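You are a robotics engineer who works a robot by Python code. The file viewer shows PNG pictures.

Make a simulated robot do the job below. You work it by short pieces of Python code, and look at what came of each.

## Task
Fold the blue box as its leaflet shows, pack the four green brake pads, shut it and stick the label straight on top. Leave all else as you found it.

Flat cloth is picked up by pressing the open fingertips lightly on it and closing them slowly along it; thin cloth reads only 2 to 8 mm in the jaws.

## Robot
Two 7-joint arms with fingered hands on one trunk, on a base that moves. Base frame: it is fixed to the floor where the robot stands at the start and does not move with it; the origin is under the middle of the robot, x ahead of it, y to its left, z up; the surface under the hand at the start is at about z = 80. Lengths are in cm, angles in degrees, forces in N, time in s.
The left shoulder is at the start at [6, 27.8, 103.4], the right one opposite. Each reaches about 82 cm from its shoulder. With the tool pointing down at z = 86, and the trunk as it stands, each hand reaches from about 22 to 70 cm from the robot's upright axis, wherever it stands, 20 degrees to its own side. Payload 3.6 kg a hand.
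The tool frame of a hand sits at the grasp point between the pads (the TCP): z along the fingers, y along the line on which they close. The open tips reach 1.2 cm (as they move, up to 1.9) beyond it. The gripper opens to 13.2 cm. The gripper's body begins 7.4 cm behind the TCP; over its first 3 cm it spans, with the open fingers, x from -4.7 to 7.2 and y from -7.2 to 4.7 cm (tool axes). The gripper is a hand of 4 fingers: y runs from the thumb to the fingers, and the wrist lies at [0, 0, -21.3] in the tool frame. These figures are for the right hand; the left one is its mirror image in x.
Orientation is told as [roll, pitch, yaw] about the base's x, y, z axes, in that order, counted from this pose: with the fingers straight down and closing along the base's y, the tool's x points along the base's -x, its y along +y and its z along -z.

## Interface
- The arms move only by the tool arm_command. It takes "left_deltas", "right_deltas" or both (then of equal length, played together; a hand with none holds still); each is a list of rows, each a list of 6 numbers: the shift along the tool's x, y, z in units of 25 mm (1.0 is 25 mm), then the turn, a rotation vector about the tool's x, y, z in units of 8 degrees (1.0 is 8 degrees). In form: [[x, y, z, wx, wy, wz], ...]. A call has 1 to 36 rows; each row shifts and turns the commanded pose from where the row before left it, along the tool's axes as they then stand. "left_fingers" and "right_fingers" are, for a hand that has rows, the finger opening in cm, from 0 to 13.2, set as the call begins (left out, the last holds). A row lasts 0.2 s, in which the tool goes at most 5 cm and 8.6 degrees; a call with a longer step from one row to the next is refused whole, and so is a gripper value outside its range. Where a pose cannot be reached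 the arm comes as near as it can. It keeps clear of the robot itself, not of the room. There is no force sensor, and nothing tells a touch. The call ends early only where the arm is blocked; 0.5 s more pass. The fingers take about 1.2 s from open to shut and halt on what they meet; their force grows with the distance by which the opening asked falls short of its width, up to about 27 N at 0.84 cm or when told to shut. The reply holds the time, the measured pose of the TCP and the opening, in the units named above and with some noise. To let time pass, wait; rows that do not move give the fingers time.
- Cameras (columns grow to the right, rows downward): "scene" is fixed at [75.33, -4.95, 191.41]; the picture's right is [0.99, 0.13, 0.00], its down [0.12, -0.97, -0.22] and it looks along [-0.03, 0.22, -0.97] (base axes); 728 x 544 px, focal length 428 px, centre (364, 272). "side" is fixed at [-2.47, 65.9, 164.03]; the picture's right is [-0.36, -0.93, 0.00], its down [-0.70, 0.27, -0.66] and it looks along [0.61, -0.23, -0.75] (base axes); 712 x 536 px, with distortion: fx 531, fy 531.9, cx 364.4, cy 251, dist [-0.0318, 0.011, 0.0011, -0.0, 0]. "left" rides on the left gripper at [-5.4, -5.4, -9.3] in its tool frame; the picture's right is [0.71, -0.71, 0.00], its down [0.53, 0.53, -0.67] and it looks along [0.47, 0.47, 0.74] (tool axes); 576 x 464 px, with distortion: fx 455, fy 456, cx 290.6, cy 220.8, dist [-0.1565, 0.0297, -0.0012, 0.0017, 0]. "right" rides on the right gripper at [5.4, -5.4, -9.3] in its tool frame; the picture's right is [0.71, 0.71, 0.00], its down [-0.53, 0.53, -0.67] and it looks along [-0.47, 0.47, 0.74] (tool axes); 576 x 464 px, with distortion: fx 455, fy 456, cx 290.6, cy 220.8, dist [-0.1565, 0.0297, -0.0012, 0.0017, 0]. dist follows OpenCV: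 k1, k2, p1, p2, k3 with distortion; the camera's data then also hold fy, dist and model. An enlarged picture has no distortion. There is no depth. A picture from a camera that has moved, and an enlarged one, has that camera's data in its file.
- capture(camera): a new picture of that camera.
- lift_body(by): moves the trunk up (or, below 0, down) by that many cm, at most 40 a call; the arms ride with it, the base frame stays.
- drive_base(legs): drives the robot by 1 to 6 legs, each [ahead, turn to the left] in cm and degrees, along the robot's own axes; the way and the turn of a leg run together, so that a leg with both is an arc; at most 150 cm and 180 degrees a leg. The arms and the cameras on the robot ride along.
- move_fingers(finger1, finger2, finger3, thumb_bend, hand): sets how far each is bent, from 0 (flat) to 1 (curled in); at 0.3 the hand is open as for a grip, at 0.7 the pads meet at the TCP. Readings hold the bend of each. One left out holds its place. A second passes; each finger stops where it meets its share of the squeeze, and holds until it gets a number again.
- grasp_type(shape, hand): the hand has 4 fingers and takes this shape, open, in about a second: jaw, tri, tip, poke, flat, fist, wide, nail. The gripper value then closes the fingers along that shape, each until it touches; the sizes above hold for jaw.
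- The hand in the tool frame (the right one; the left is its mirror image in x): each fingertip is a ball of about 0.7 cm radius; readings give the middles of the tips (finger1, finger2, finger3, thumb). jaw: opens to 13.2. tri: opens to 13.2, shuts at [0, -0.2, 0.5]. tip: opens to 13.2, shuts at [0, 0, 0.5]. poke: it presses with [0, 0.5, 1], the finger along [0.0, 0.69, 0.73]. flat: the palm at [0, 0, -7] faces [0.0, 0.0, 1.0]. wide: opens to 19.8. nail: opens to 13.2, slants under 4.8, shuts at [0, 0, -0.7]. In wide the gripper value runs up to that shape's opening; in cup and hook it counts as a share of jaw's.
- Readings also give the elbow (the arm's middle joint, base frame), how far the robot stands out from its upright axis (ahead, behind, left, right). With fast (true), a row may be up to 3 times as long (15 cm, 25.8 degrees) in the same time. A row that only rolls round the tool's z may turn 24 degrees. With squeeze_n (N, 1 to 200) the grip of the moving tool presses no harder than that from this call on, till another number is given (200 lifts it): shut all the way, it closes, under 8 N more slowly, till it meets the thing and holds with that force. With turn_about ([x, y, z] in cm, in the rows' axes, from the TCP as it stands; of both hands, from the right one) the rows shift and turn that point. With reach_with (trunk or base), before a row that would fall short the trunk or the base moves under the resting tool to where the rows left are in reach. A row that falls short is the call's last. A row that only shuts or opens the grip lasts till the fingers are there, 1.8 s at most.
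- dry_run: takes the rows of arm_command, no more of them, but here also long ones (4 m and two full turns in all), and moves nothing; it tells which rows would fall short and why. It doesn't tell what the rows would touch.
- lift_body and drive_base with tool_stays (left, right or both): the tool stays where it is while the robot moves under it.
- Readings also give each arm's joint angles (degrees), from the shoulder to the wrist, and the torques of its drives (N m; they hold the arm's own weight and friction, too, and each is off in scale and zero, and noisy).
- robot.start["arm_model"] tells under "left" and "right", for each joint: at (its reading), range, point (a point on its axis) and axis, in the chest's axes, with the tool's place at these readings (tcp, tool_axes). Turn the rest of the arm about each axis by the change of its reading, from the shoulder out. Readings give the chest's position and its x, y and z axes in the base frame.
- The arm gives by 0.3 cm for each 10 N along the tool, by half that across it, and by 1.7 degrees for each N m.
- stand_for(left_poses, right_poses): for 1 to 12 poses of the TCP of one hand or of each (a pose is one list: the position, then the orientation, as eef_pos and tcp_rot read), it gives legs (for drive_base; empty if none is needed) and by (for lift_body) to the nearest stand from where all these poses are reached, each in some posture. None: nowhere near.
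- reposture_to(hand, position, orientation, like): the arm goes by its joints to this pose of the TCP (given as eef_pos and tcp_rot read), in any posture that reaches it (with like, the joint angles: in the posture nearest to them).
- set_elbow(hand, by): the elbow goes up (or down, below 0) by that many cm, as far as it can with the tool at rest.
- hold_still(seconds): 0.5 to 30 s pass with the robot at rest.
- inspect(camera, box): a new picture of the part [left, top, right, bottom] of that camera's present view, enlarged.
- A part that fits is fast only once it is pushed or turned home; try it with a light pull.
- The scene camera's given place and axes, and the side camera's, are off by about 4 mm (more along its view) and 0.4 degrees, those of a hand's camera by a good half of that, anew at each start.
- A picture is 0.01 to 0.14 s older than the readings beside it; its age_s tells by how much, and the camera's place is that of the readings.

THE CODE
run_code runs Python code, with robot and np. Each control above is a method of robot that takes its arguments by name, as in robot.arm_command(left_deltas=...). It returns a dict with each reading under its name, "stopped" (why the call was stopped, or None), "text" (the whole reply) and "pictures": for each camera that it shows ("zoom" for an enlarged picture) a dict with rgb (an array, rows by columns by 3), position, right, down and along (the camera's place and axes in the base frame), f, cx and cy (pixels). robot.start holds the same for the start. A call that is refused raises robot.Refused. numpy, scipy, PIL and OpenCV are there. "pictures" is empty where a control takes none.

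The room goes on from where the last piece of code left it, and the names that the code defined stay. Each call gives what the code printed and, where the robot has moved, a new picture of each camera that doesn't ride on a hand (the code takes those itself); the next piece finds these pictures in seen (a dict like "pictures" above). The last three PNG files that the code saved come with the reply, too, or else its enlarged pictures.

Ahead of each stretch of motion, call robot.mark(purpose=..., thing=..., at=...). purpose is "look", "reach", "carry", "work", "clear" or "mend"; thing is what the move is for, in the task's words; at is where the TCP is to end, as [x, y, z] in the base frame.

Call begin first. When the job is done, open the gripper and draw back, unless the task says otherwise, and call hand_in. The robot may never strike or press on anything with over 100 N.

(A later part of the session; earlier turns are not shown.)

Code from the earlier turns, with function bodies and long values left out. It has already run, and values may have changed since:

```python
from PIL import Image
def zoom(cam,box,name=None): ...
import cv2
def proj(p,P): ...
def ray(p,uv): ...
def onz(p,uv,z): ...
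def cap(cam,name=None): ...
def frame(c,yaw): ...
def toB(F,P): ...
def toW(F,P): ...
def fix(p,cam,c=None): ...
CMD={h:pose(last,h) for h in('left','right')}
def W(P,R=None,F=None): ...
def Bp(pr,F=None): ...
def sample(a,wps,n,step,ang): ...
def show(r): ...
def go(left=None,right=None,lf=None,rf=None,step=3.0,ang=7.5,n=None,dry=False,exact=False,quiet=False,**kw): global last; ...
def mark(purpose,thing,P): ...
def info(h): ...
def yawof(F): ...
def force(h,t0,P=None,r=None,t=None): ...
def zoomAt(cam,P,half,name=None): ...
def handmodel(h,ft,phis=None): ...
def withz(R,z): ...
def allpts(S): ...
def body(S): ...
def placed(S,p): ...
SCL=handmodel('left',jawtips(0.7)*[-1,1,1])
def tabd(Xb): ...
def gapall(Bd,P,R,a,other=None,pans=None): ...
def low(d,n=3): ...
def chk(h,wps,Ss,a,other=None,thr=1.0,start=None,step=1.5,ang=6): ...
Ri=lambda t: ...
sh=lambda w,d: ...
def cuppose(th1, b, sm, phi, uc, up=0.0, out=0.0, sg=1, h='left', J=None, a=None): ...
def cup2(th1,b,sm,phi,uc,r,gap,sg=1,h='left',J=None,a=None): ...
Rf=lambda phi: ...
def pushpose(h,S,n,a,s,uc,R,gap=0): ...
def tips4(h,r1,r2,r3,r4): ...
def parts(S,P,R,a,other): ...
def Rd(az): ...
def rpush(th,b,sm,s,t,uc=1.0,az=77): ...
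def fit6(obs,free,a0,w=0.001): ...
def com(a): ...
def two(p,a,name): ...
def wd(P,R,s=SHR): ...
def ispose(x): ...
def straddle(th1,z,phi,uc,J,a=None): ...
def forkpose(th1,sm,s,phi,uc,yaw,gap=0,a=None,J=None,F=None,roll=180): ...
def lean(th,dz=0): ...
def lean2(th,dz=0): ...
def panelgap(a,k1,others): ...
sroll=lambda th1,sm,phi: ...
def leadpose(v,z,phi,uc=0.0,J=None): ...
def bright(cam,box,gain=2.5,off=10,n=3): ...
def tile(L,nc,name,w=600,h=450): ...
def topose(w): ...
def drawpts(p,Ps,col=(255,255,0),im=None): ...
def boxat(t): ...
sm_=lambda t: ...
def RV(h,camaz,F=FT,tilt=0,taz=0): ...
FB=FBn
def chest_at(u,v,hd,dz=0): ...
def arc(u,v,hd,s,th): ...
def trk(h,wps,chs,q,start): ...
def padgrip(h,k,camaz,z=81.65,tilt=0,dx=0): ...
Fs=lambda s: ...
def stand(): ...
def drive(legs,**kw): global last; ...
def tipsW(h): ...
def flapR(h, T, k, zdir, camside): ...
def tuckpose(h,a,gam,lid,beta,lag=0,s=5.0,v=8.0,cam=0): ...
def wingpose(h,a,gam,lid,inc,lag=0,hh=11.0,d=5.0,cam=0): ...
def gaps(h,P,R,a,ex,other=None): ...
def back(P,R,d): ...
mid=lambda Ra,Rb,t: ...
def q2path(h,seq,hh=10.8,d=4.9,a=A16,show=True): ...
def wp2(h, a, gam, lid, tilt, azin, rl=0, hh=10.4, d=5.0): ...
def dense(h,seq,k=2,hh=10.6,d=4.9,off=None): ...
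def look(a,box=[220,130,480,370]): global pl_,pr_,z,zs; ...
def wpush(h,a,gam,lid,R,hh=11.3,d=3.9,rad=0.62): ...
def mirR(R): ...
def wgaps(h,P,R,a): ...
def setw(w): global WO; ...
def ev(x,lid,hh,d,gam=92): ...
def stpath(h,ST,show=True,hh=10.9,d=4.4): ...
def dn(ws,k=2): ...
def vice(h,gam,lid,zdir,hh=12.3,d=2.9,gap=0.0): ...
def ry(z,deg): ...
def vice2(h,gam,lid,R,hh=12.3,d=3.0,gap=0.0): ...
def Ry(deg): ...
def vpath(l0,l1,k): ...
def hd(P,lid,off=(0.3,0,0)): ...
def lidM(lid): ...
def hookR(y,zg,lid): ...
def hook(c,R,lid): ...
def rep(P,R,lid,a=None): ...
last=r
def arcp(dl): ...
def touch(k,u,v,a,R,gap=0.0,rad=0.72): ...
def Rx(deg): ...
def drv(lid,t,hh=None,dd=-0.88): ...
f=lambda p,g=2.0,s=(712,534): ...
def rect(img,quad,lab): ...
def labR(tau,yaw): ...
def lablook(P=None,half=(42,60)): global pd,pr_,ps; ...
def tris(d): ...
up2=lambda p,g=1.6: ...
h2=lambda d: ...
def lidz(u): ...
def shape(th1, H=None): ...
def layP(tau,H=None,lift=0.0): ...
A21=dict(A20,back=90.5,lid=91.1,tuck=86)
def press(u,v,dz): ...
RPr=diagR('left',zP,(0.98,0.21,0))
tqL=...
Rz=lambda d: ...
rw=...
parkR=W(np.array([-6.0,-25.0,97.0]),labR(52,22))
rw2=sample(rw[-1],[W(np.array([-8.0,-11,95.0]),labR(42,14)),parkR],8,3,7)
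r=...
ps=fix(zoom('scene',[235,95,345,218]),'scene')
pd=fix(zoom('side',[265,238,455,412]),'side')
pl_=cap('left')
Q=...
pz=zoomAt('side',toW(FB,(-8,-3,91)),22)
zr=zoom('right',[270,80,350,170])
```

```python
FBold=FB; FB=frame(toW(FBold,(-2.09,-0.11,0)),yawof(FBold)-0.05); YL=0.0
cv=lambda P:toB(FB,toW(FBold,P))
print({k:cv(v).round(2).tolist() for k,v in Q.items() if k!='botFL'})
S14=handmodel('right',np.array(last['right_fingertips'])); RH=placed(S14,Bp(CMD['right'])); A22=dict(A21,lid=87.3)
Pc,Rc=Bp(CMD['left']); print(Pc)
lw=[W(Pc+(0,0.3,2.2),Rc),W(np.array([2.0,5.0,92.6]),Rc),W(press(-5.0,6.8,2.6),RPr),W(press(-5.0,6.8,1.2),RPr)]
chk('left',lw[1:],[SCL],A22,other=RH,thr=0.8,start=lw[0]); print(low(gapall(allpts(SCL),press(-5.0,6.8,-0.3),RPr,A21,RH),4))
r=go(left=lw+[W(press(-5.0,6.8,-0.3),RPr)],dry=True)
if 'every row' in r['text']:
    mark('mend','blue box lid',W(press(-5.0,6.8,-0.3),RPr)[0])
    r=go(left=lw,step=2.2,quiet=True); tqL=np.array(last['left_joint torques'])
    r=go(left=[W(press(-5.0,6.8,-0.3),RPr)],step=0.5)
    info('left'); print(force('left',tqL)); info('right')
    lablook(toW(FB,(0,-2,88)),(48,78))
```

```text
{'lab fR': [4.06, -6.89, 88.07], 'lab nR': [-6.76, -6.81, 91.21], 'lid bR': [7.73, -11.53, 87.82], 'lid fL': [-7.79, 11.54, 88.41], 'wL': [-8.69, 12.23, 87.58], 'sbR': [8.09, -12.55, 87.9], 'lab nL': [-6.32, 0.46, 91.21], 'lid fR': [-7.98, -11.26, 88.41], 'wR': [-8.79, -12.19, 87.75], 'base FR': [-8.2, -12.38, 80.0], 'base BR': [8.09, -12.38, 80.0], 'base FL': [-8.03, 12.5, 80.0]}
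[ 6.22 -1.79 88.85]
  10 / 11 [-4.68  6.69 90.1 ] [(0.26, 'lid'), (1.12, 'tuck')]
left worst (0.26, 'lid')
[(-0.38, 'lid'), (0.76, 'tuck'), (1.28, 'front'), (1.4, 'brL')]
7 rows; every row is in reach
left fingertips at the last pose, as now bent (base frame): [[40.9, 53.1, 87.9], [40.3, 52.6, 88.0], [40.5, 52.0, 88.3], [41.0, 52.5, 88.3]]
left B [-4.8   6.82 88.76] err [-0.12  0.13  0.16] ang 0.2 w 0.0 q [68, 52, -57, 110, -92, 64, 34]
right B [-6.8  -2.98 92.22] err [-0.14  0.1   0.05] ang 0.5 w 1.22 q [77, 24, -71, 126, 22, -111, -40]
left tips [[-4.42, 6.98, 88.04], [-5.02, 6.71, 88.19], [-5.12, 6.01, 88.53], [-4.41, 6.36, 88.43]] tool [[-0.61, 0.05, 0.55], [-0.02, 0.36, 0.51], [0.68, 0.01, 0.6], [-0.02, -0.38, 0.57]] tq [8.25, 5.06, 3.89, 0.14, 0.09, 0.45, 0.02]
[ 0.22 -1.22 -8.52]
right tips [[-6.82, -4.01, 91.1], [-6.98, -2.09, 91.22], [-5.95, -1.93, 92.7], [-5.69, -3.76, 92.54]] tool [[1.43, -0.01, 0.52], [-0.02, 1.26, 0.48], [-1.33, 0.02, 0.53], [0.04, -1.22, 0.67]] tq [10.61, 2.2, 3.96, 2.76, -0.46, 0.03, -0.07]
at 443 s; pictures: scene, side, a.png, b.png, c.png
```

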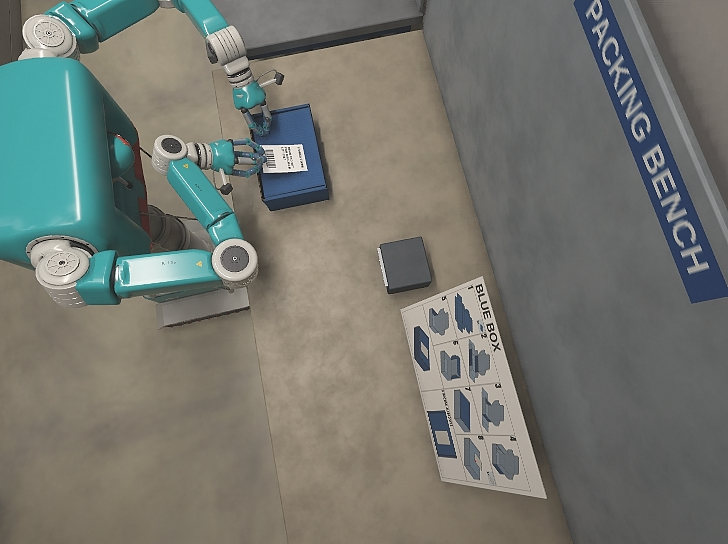

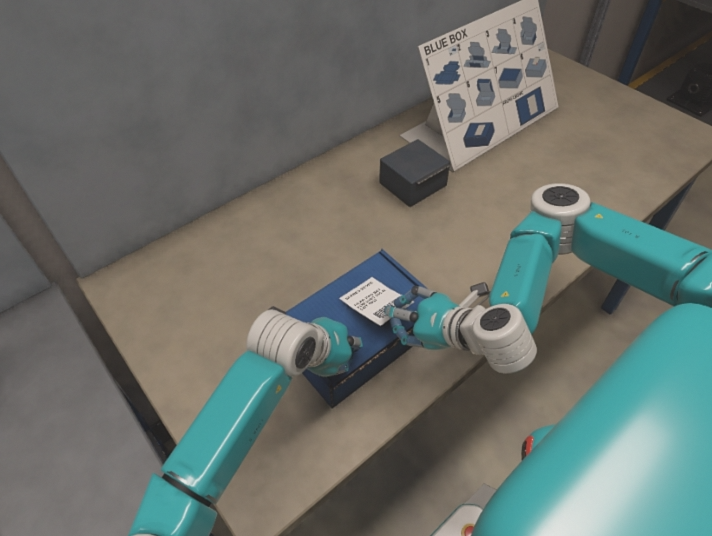

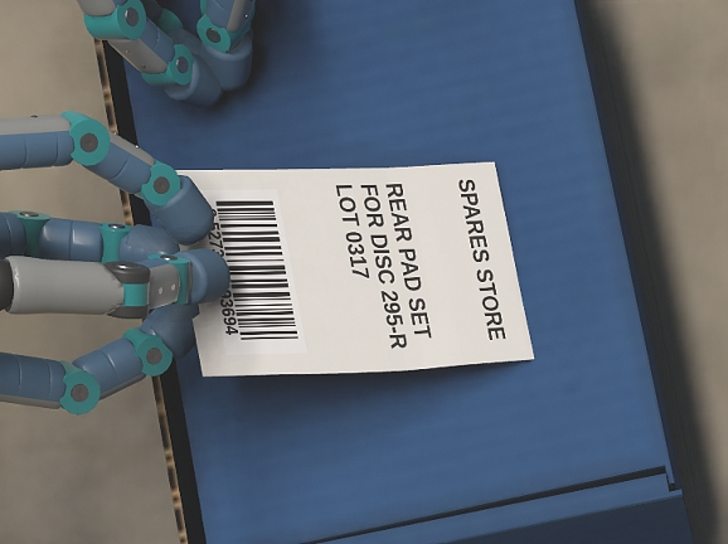

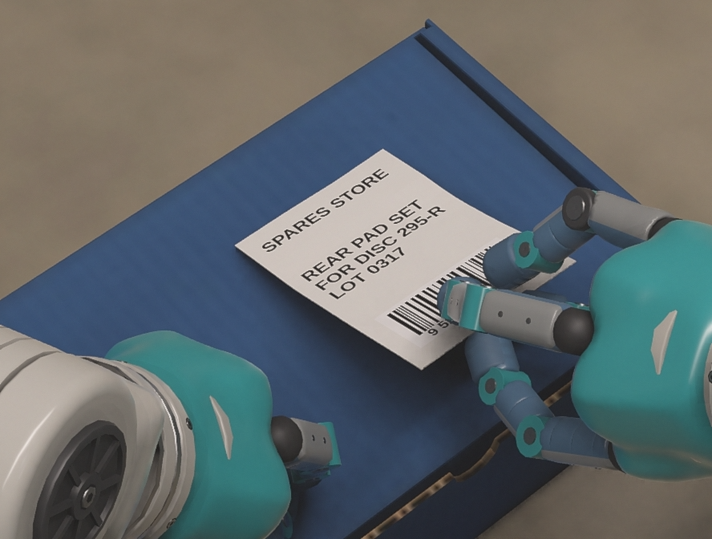

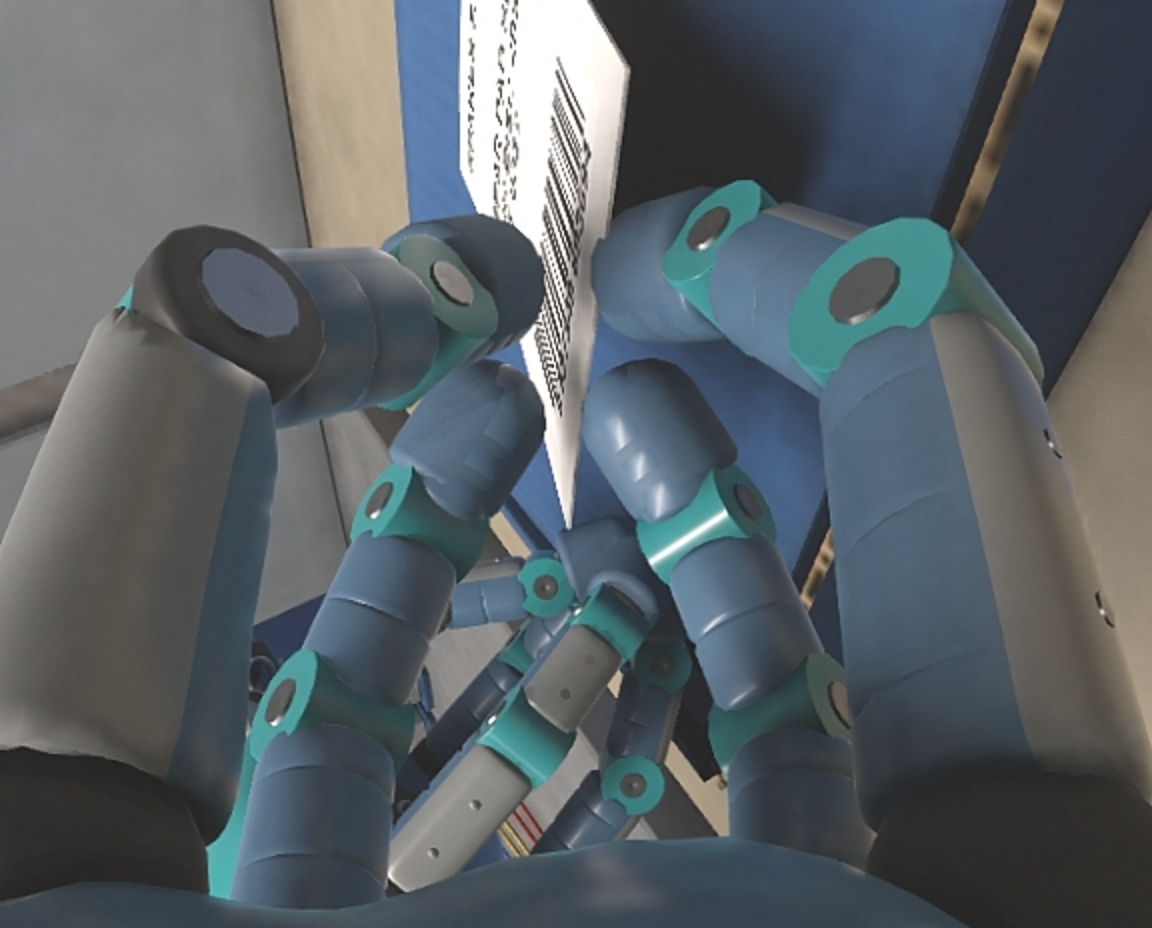

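```python
Q2=tris({'fL':((494,162),(235,245)),'fR':((534,359),(384,149)),'nR':((202,376),(575,261)),'h2R':((420,371),(438,186))})
d=ray(pd,np.array([420,369.])); print('nL by z',[toB(FB,onz(pd,(420,369),zz)).round(2).tolist() for zz in(91.2,91.5,91.8)])
for zz in(91.2,91.5,91.8): print(proj(ps,onz(pd,(420,369),zz)))
p=zoomAt('side',toW(FB,(0,-1,89)),40); up2(p,1.2).save('a.png')
zr=zoom('right',[215,0,345,130]); up2(zr,1.0).save('b.png')
pl_=cap('left'); Image.fromarray(pl_['rgb']).resize((1152,928)).save('c.png')
```

```text
fL [ 4.15  0.88 87.97] [0.03, 0.03]
fR [ 4.1  -6.66 87.82] [0.01, 0.01]
nR [-6.56 -6.69 91.42] [0.04, 0.04]
h2R [ 0.5  -6.62 88.85] [0.26, 0.26]
nL by z [[-6.24, 0.67, 91.2], [-6.38, 0.8, 91.5], [-6.53, 0.94, 91.8]]
[178.11 179.  ]
[171.11 171.75]
[164.06 164.45]
at 443 s; pictures: a.png, b.png, c.png
```

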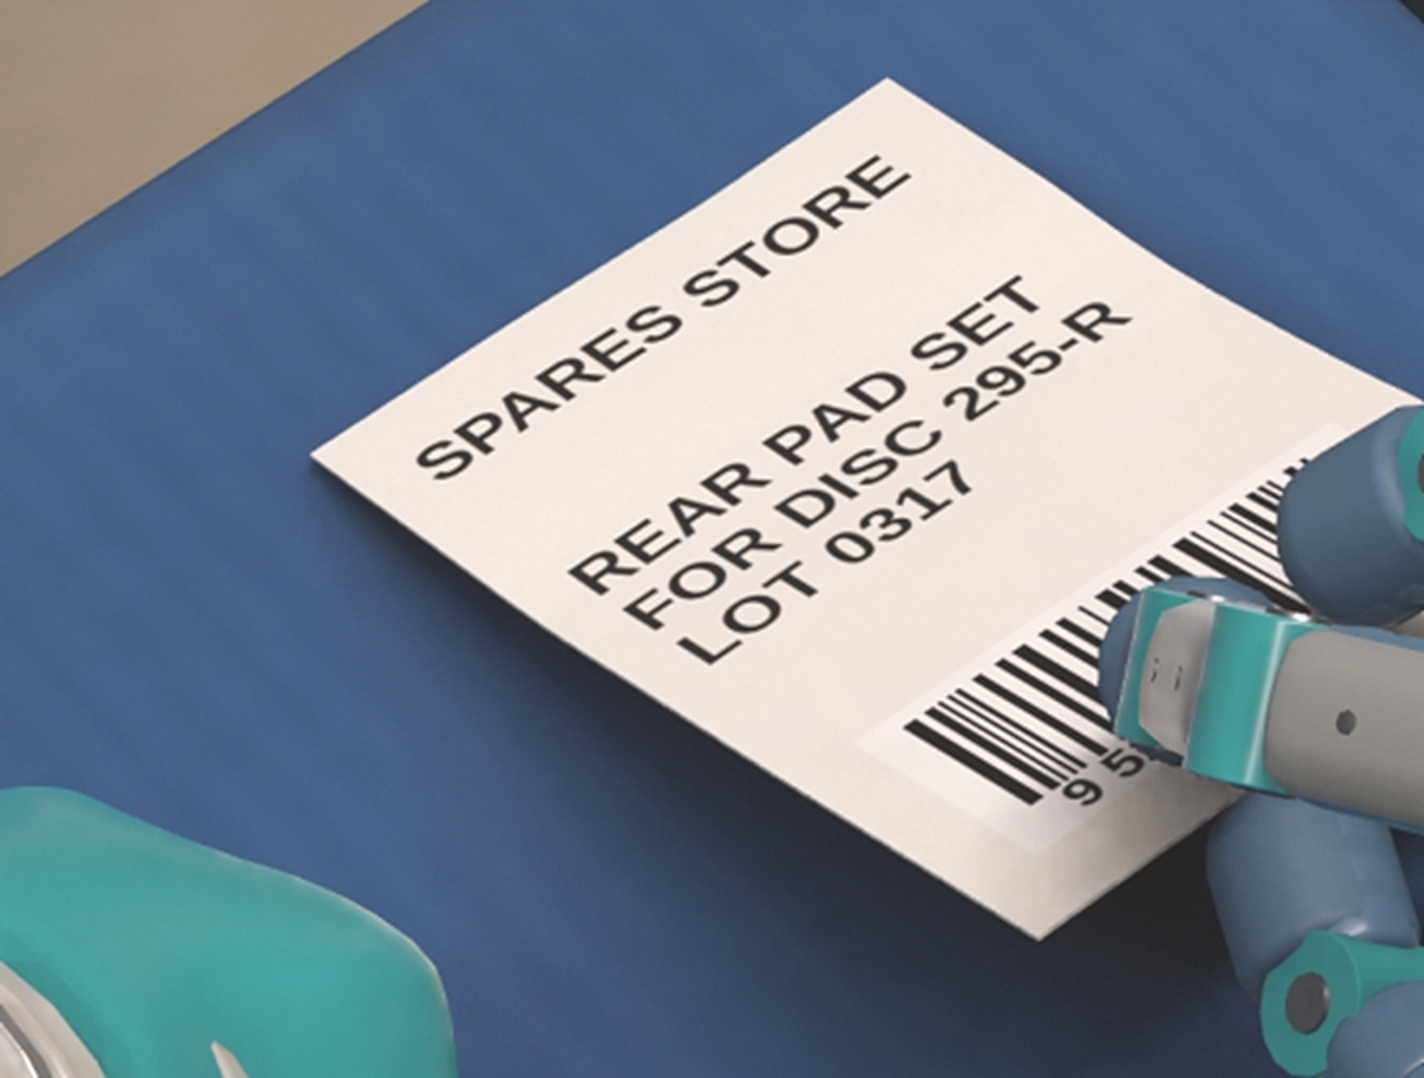

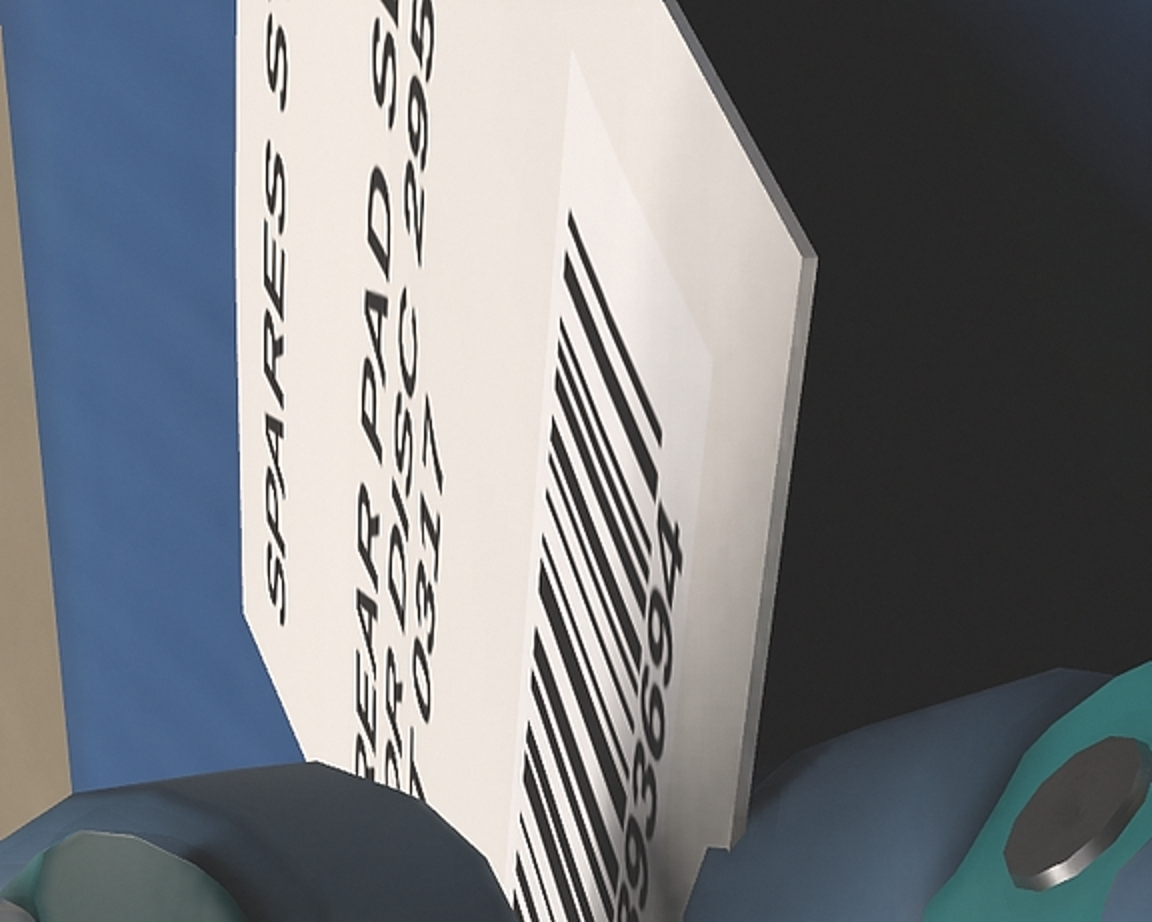

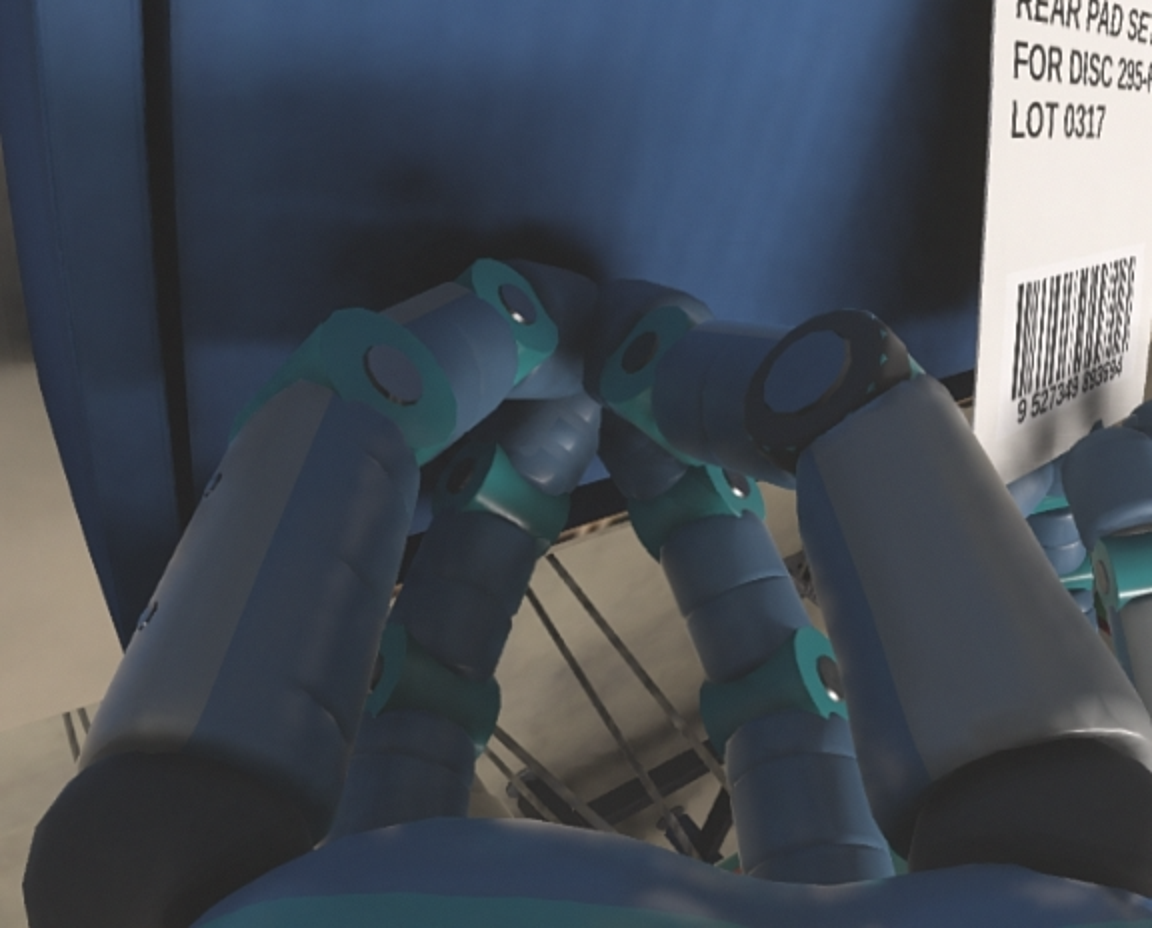

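```python
Pc,Rc=Bp(CMD['right'])
mark('mend','label',W(Pc+(0.95,0.95,-1.2),Rc)[0])
r=go(right=[W(Pc+(0.5,0.7,0.0),Rc),W(Pc+(0.95,0.95,-1.2),Rc)],step=0.45)
info('right'); lablook(toW(FB,(0,-2,88)),(48,78))
```

```text
left B [-4.8   6.82 88.76] err [-0.12  0.13  0.16] ang 0.4 w 0.0 q [68, 52, -57, 110, -92, 64, 34]
right B [-5.69 -1.96 91.02] err [0.03 0.17 0.05] ang 0.5 w 1.26 q [77, 23, -73, 122, 20, -108, -40]
right tips [[-5.79, -3.17, 89.74], [-5.87, -1.07, 90.02], [-4.84, -0.92, 91.5], [-4.58, -2.74, 91.34]] tool [[1.69, 0.0, 0.52], [-0.02, 1.26, 0.48], [-1.33, 0.02, 0.53], [0.04, -1.22, 0.67]] tq [10.85, 1.87, 4.47, 2.95, -0.27, -0.04, -0.04]
at 444 s; pictures: scene, side, a.png, b.png, c.png
```

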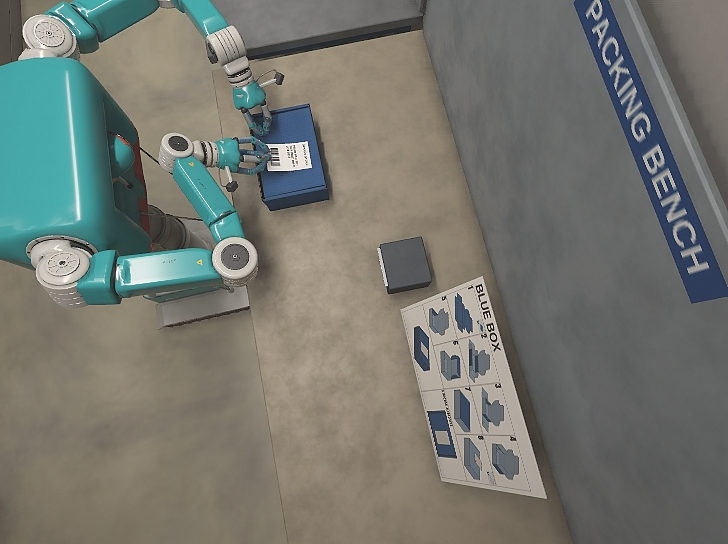

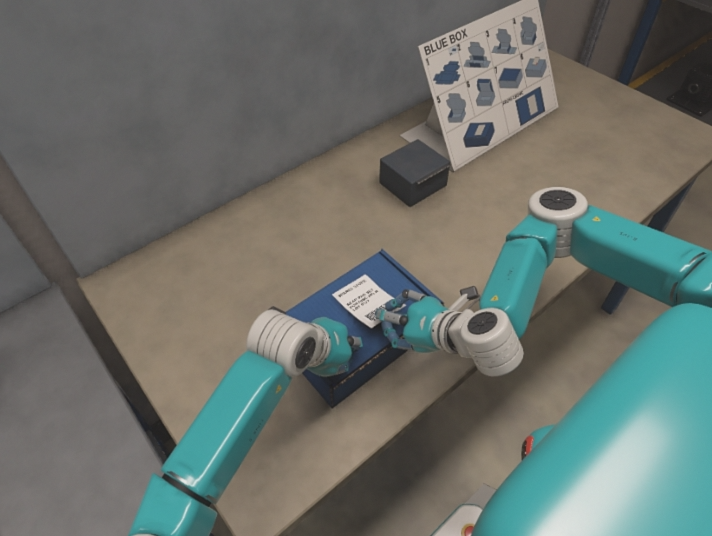

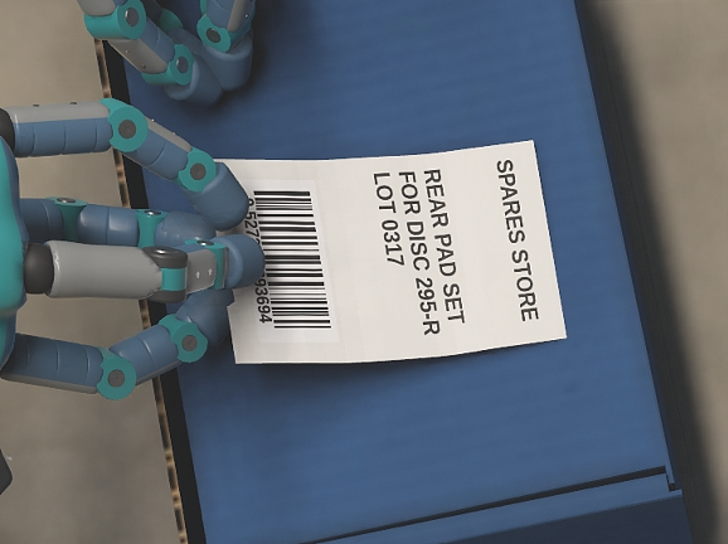

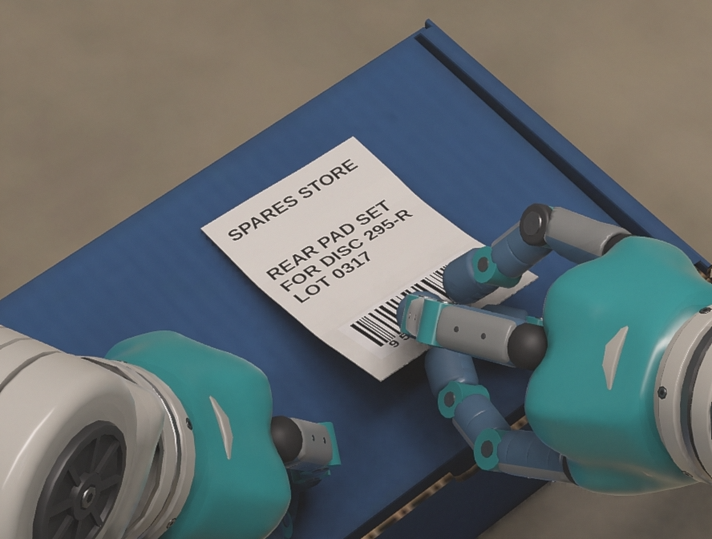

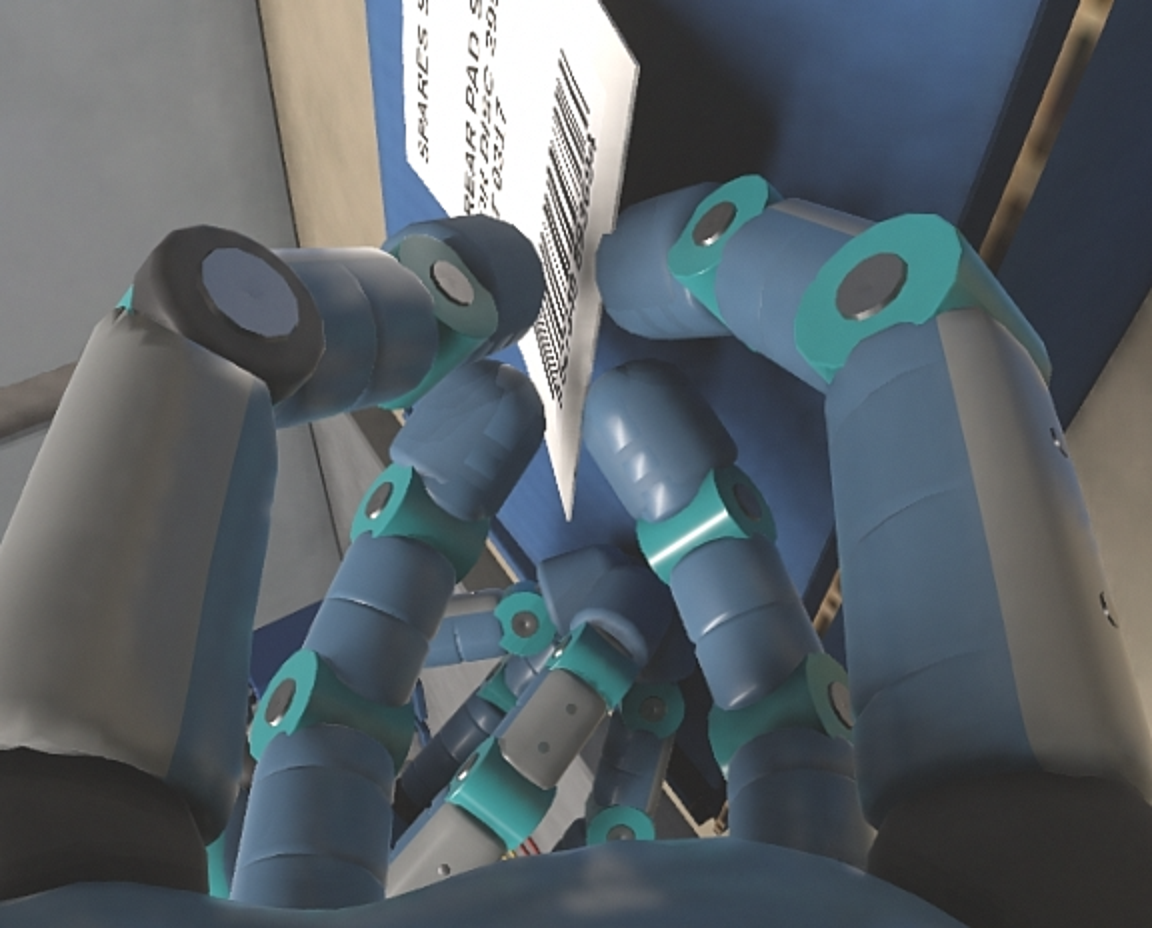

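```python
Q2=tris({'fL':((533,140),(201,228)),'fR':((566,338),(353,137)),'nR':((235,364),(538,277))})
for zz in(90.1,90.3,90.5): print(toB(FB,onz(pd,(381,381),zz)),proj(ps,onz(pd,(381,381),zz)))
d=Q2['fR']-Q2['nR']; print('yaw',np.degrees(np.arctan2(d[1],d[0])),'far mid',(Q2['fL']+Q2['fR'])/2)
zr=zoom('right',[270,85,366,165]); im1=np.clip(zr['rgb']*1.5,0,255).astype(np.uint8)
pz=zoomAt('scene',toW(FB,(-5.5,-3,90)),9); im2=np.clip(pz['rgb']*1.3,0,255).astype(np.uint8)
Image.fromarray(np.hstack([cv2.resize(im1,(720,580)),cv2.resize(im2,(720,580))])).save('a.png')
zl=zoom('left',[470,150,576,290]); Image.fromarray(np.clip(zl['rgb']*1.8,0,255).astype(np.uint8)).resize((1152,922)).save('b.png')
```

```text
fL [ 5.63  1.4  88.  ] [0.02, 0.02]
fR [ 5.34 -6.12 87.83] [0.02, 0.02]
nR [-5.6  -5.83 90.16] [0.04, 0.04]
[-5.19  1.58 90.1 ] [212.04 165.53]
[-5.29  1.66 90.3 ] [207.46 160.84]
[-5.38  1.75 90.5 ] [202.86 156.13]
yaw -1.5257057250352 far mid [ 5.49 -2.36 87.92]
at 444 s; pictures: a.png, b.png
```

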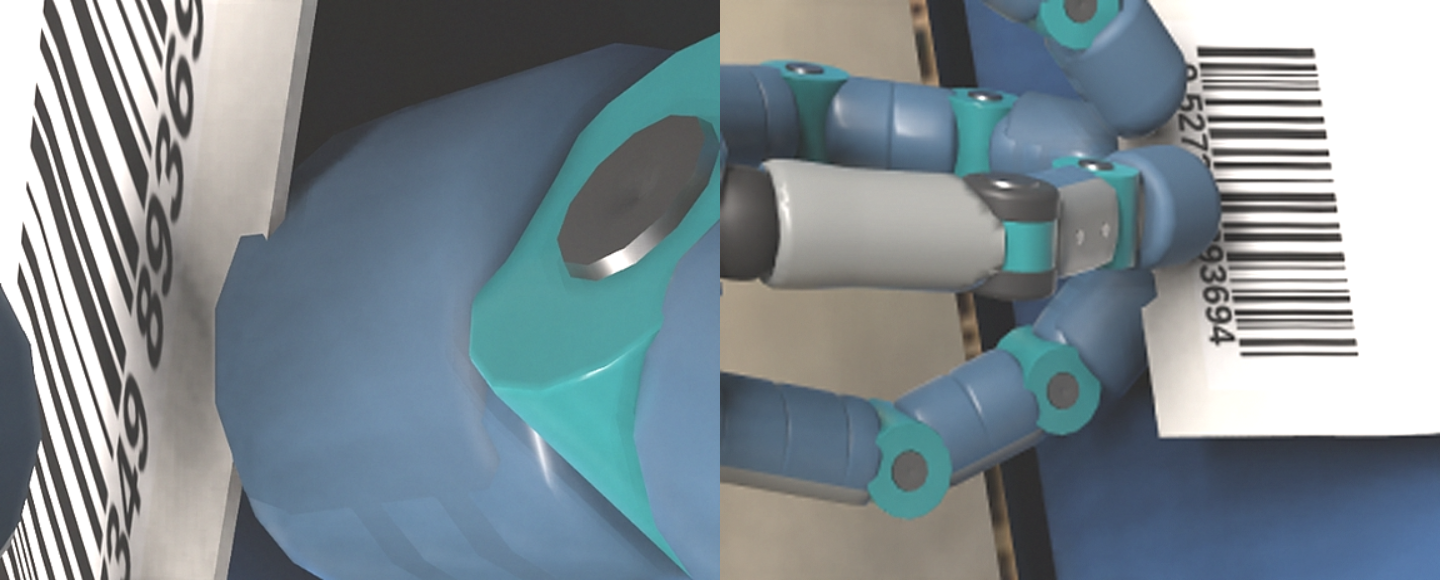

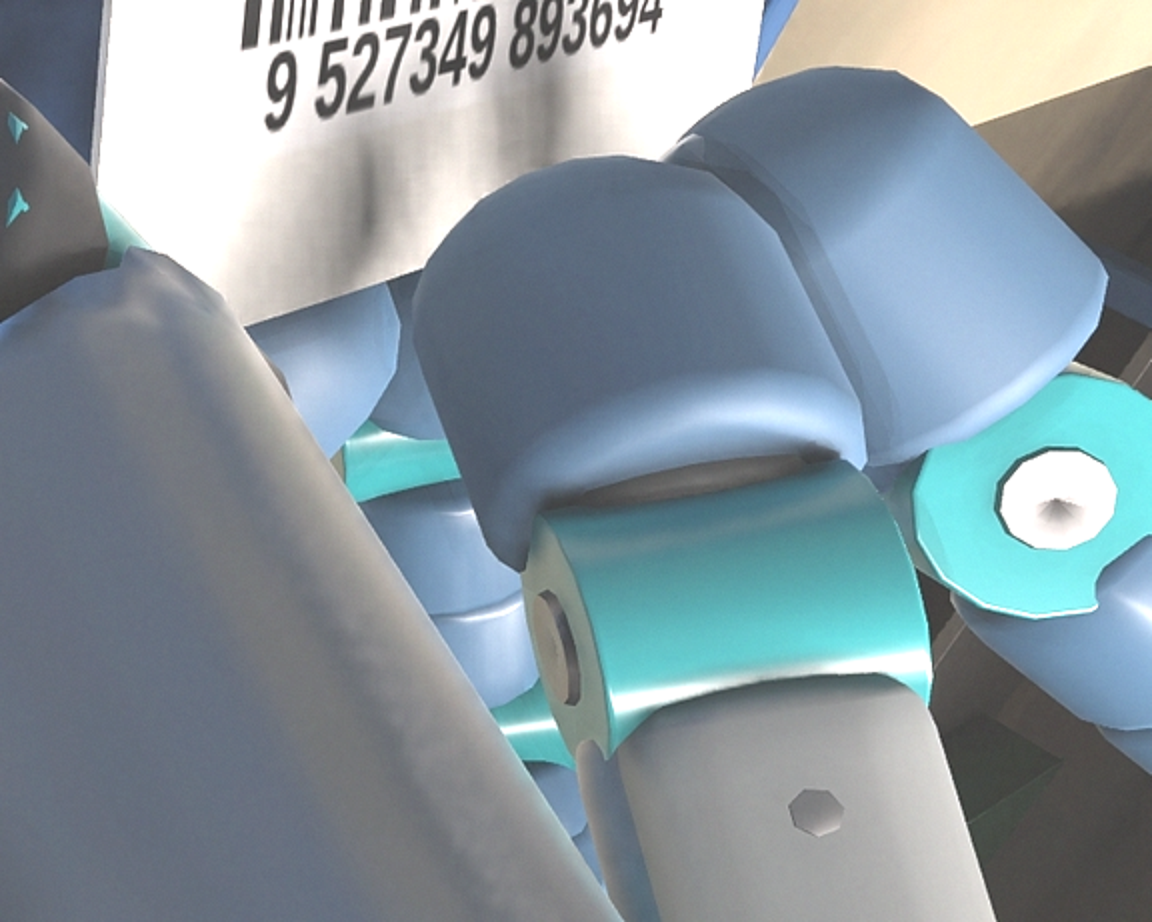

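```python
Pc,Rc=Bp(CMD['right']); piv=np.array([-5.45,-2.08,90.2])
Rn=Rz(1.8)@Rc; Pn=piv+Rz(1.8)@(Pc-piv)+np.array([-0.03,0.13,-1.15])
print(low(gapall(allpts(handmodel('right',np.array(last['right_fingertips']))),Pn,Rn,A21),3))
mark('mend','label',W(Pn,Rn)[0])
r=go(right=[W(Pn,Rn)],step=0.4)
info('right'); lablook(toW(FB,(0,-2,88)),(48,78))
```

```text
[(0.41, 'lid'), (0.61, 'front'), (0.66, 'tuck')]
left B [-4.8   6.82 88.76] err [-0.12  0.13  0.16] ang 0.4 w 0.0 q [68, 52, -57, 110, -92, 64, 34]
right B [-5.8  -1.98 89.85] err [-0.06  0.04  0.03] ang 0.5 w 1.25 q [76, 23, -74, 123, 19, -106, -40]
right tips [[-5.74, -3.05, 88.61], [-6.01, -1.09, 88.85], [-4.98, -0.9, 90.33], [-4.67, -2.72, 90.17]] tool [[1.52, 0.01, 0.62], [-0.02, 1.26, 0.48], [-1.33, 0.02, 0.53], [0.04, -1.22, 0.67]] tq [10.72, 1.57, 3.6, 2.5, -0.48, -0.04, -0.06]
at 445 s; pictures: scene, side, a.png, b.png, c.png
```

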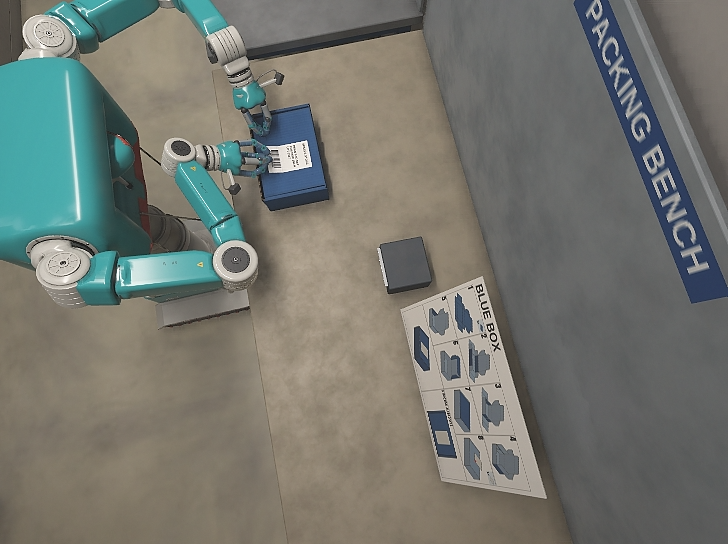

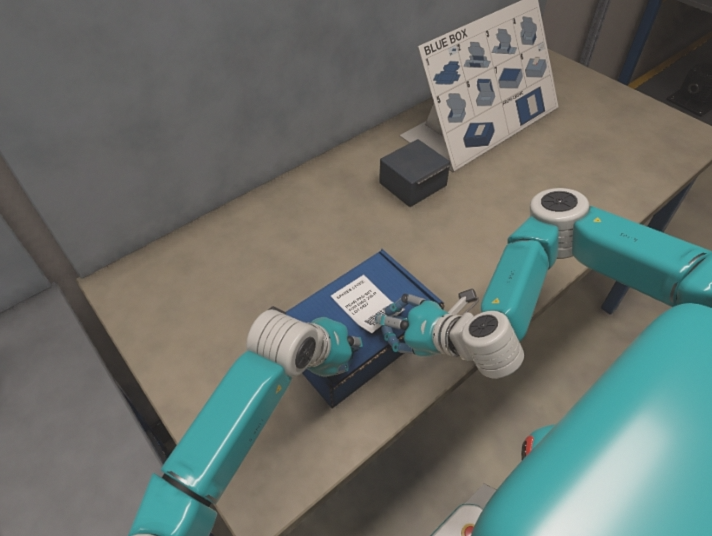

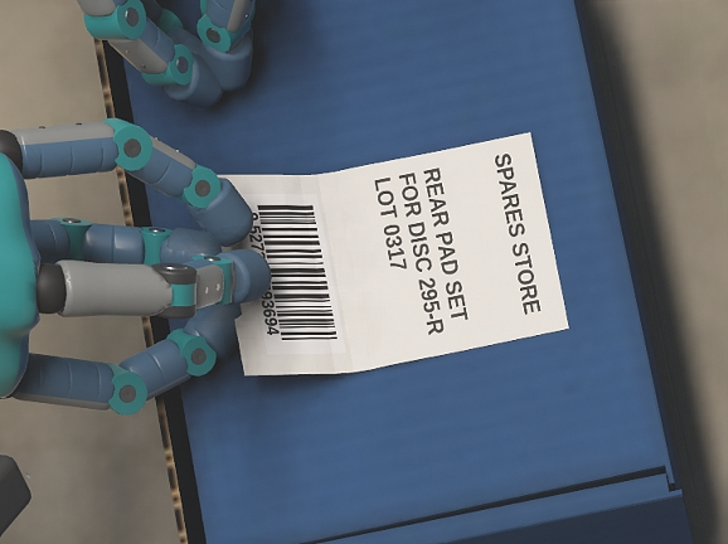

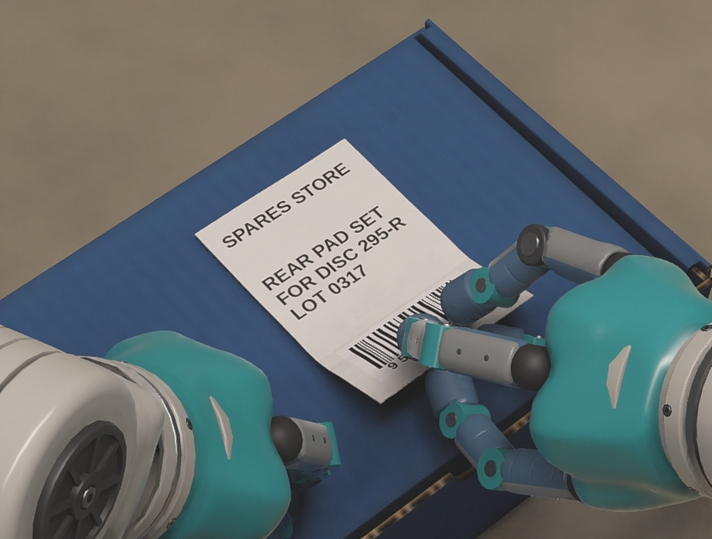

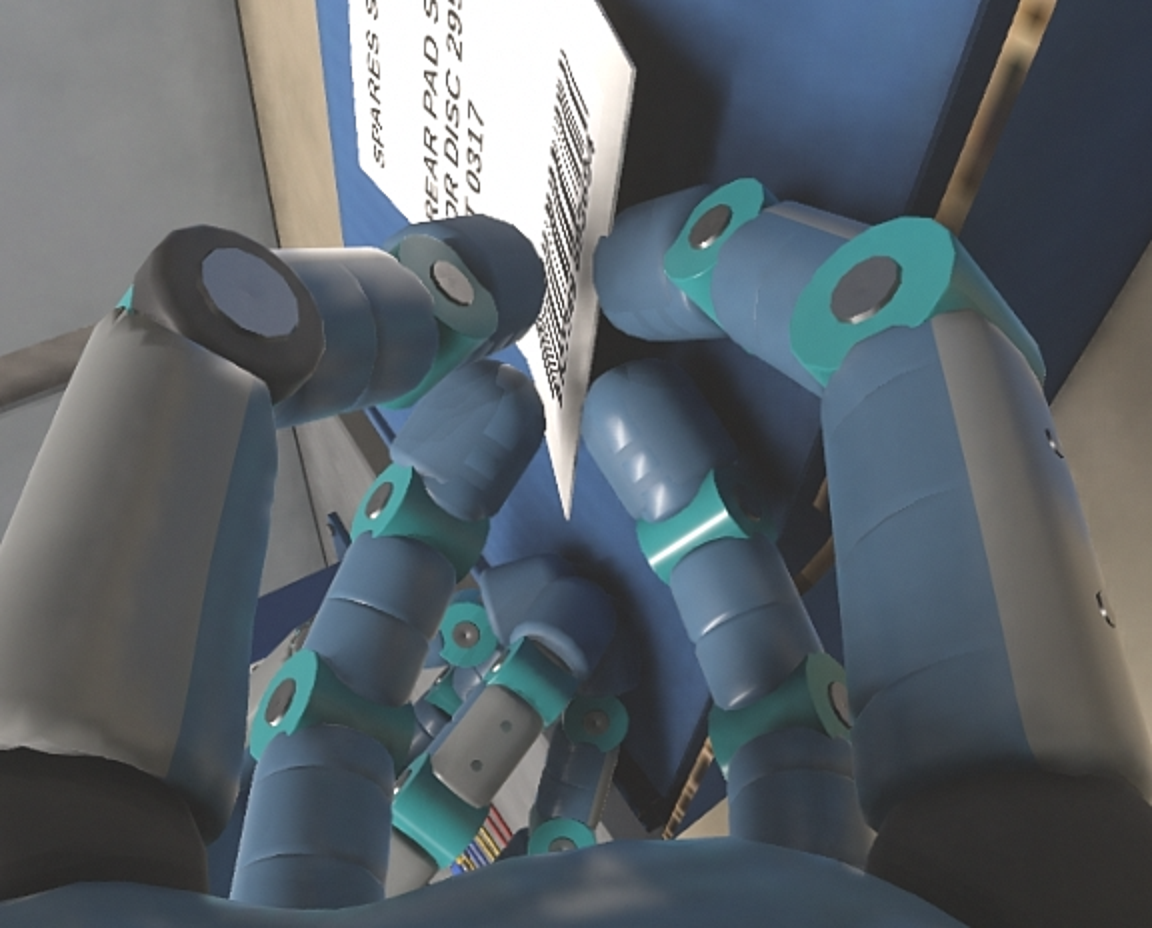

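```python
Q2=tris({'fL':((529,132),(194,234)),'fR':((569,328),(344,139)),'nR':((245,376),(533,296))})
d=Q2['fR']-Q2['nR']; print('yaw',np.degrees(np.arctan2(d[1],d[0])),'far mid',(Q2['fL']+Q2['fR'])/2)
RH=placed(handmodel('right',np.array(last['right_fingertips'])),Bp(CMD['right']))
for u in(1.7,1.0,0.5,0,-0.5): print(u,low(gapall(allpts(SCL),press(u,-2.3,0),RPr,A21,RH),2))
Pc,Rc=Bp(CMD['left'])
lw=[W(Pc+(0.3,0.2,2.0),Rc),W(np.array([0.5,4.5,91.8]),RPr),W(press(3.5,-1.0,1.8),RPr),W(press(3.7,-1.9,0.6),RPr)]
chk('left',lw[1:],[SCL],A21,other=RH,thr=0.5,start=lw[0])
```

```text
fL [ 5.57  1.76 87.98] [0.05, 0.05]
fR [ 5.51 -5.78 87.83] [0.01, 0.01]
nR [-5.52 -5.72 88.97] [0.02, 0.02]
yaw -0.3234694942508202 far mid [ 5.54 -2.01 87.9 ]
1.7 [(-0.08, 'lid'), (2.52, 'hand')]
1.0 [(-0.08, 'lid'), (1.92, 'hand')]
0.5 [(-0.08, 'lid'), (1.52, 'hand')]
0 [(-0.08, 'lid'), (1.13, 'hand')]
-0.5 [(-0.08, 'lid'), (0.75, 'hand')]
left worst (0.52, 'lid')
at 445 s; pictures: none, as the robot has not moved
```

```python
mark('work','label',W(press(-0.1,-2.1,-1.0),RPr)[0])
r=go(left=lw,step=2.2,quiet=True); tqL=np.array(last['left_joint torques'])
rows=[press(3.7,-1.9,0.0),press(3.7,-1.9,-0.5),press(3.7,-1.9,-0.65),press(3.0,-1.9,-0.65),press(2.0,-1.95,-0.7),press(1.0,-2.0,-0.75),press(0.1,-2.05,-0.85),press(-0.2,-2.1,-1.0)]
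r=go(left=[W(p,RPr) for p in rows],exact=True)
info('left'); print(force('left',tqL)); info('right'); tqR=np.array(last['right_joint torques'])
lablook(toW(FB,(0,-2,88)),(48,78))
```

```text
left B [ 0.23 -2.2  88.94] err [0.11 0.01 0.9 ] ang 1.1 w 0.0 q [76, 35, -60, 92, -94, 63, 34]
right B [-5.8  -1.95 89.84] err [-0.05  0.07  0.02] ang 0.5 w 1.22 q [76, 23, -74, 123, 19, -106, -40]
left tips [[0.61, -2.05, 88.23], [0.02, -2.32, 88.37], [-0.09, -3.02, 88.72], [0.63, -2.66, 88.62]] tool [[-0.61, 0.05, 0.55], [-0.02, 0.36, 0.51], [0.68, 0.01, 0.6], [-0.02, -0.38, 0.57]] tq [6.46, 2.66, -2.31, 2.08, 0.65, 1.81, 0.1]
[ -4.    -2.07 -18.05]
right tips [[-5.77, -2.84, 88.79], [-6.01, -1.06, 88.84], [-4.98, -0.87, 90.31], [-4.67, -2.69, 90.16]] tool [[1.28, 0.03, 0.51], [-0.02, 1.26, 0.48], [-1.33, 0.02, 0.53], [0.04, -1.22, 0.67]] tq [11.31, 2.23, 4.21, 3.3, -0.34, -0.05, -0.01]
at 449 s; pictures: scene, side, a.png, b.png, c.png
```

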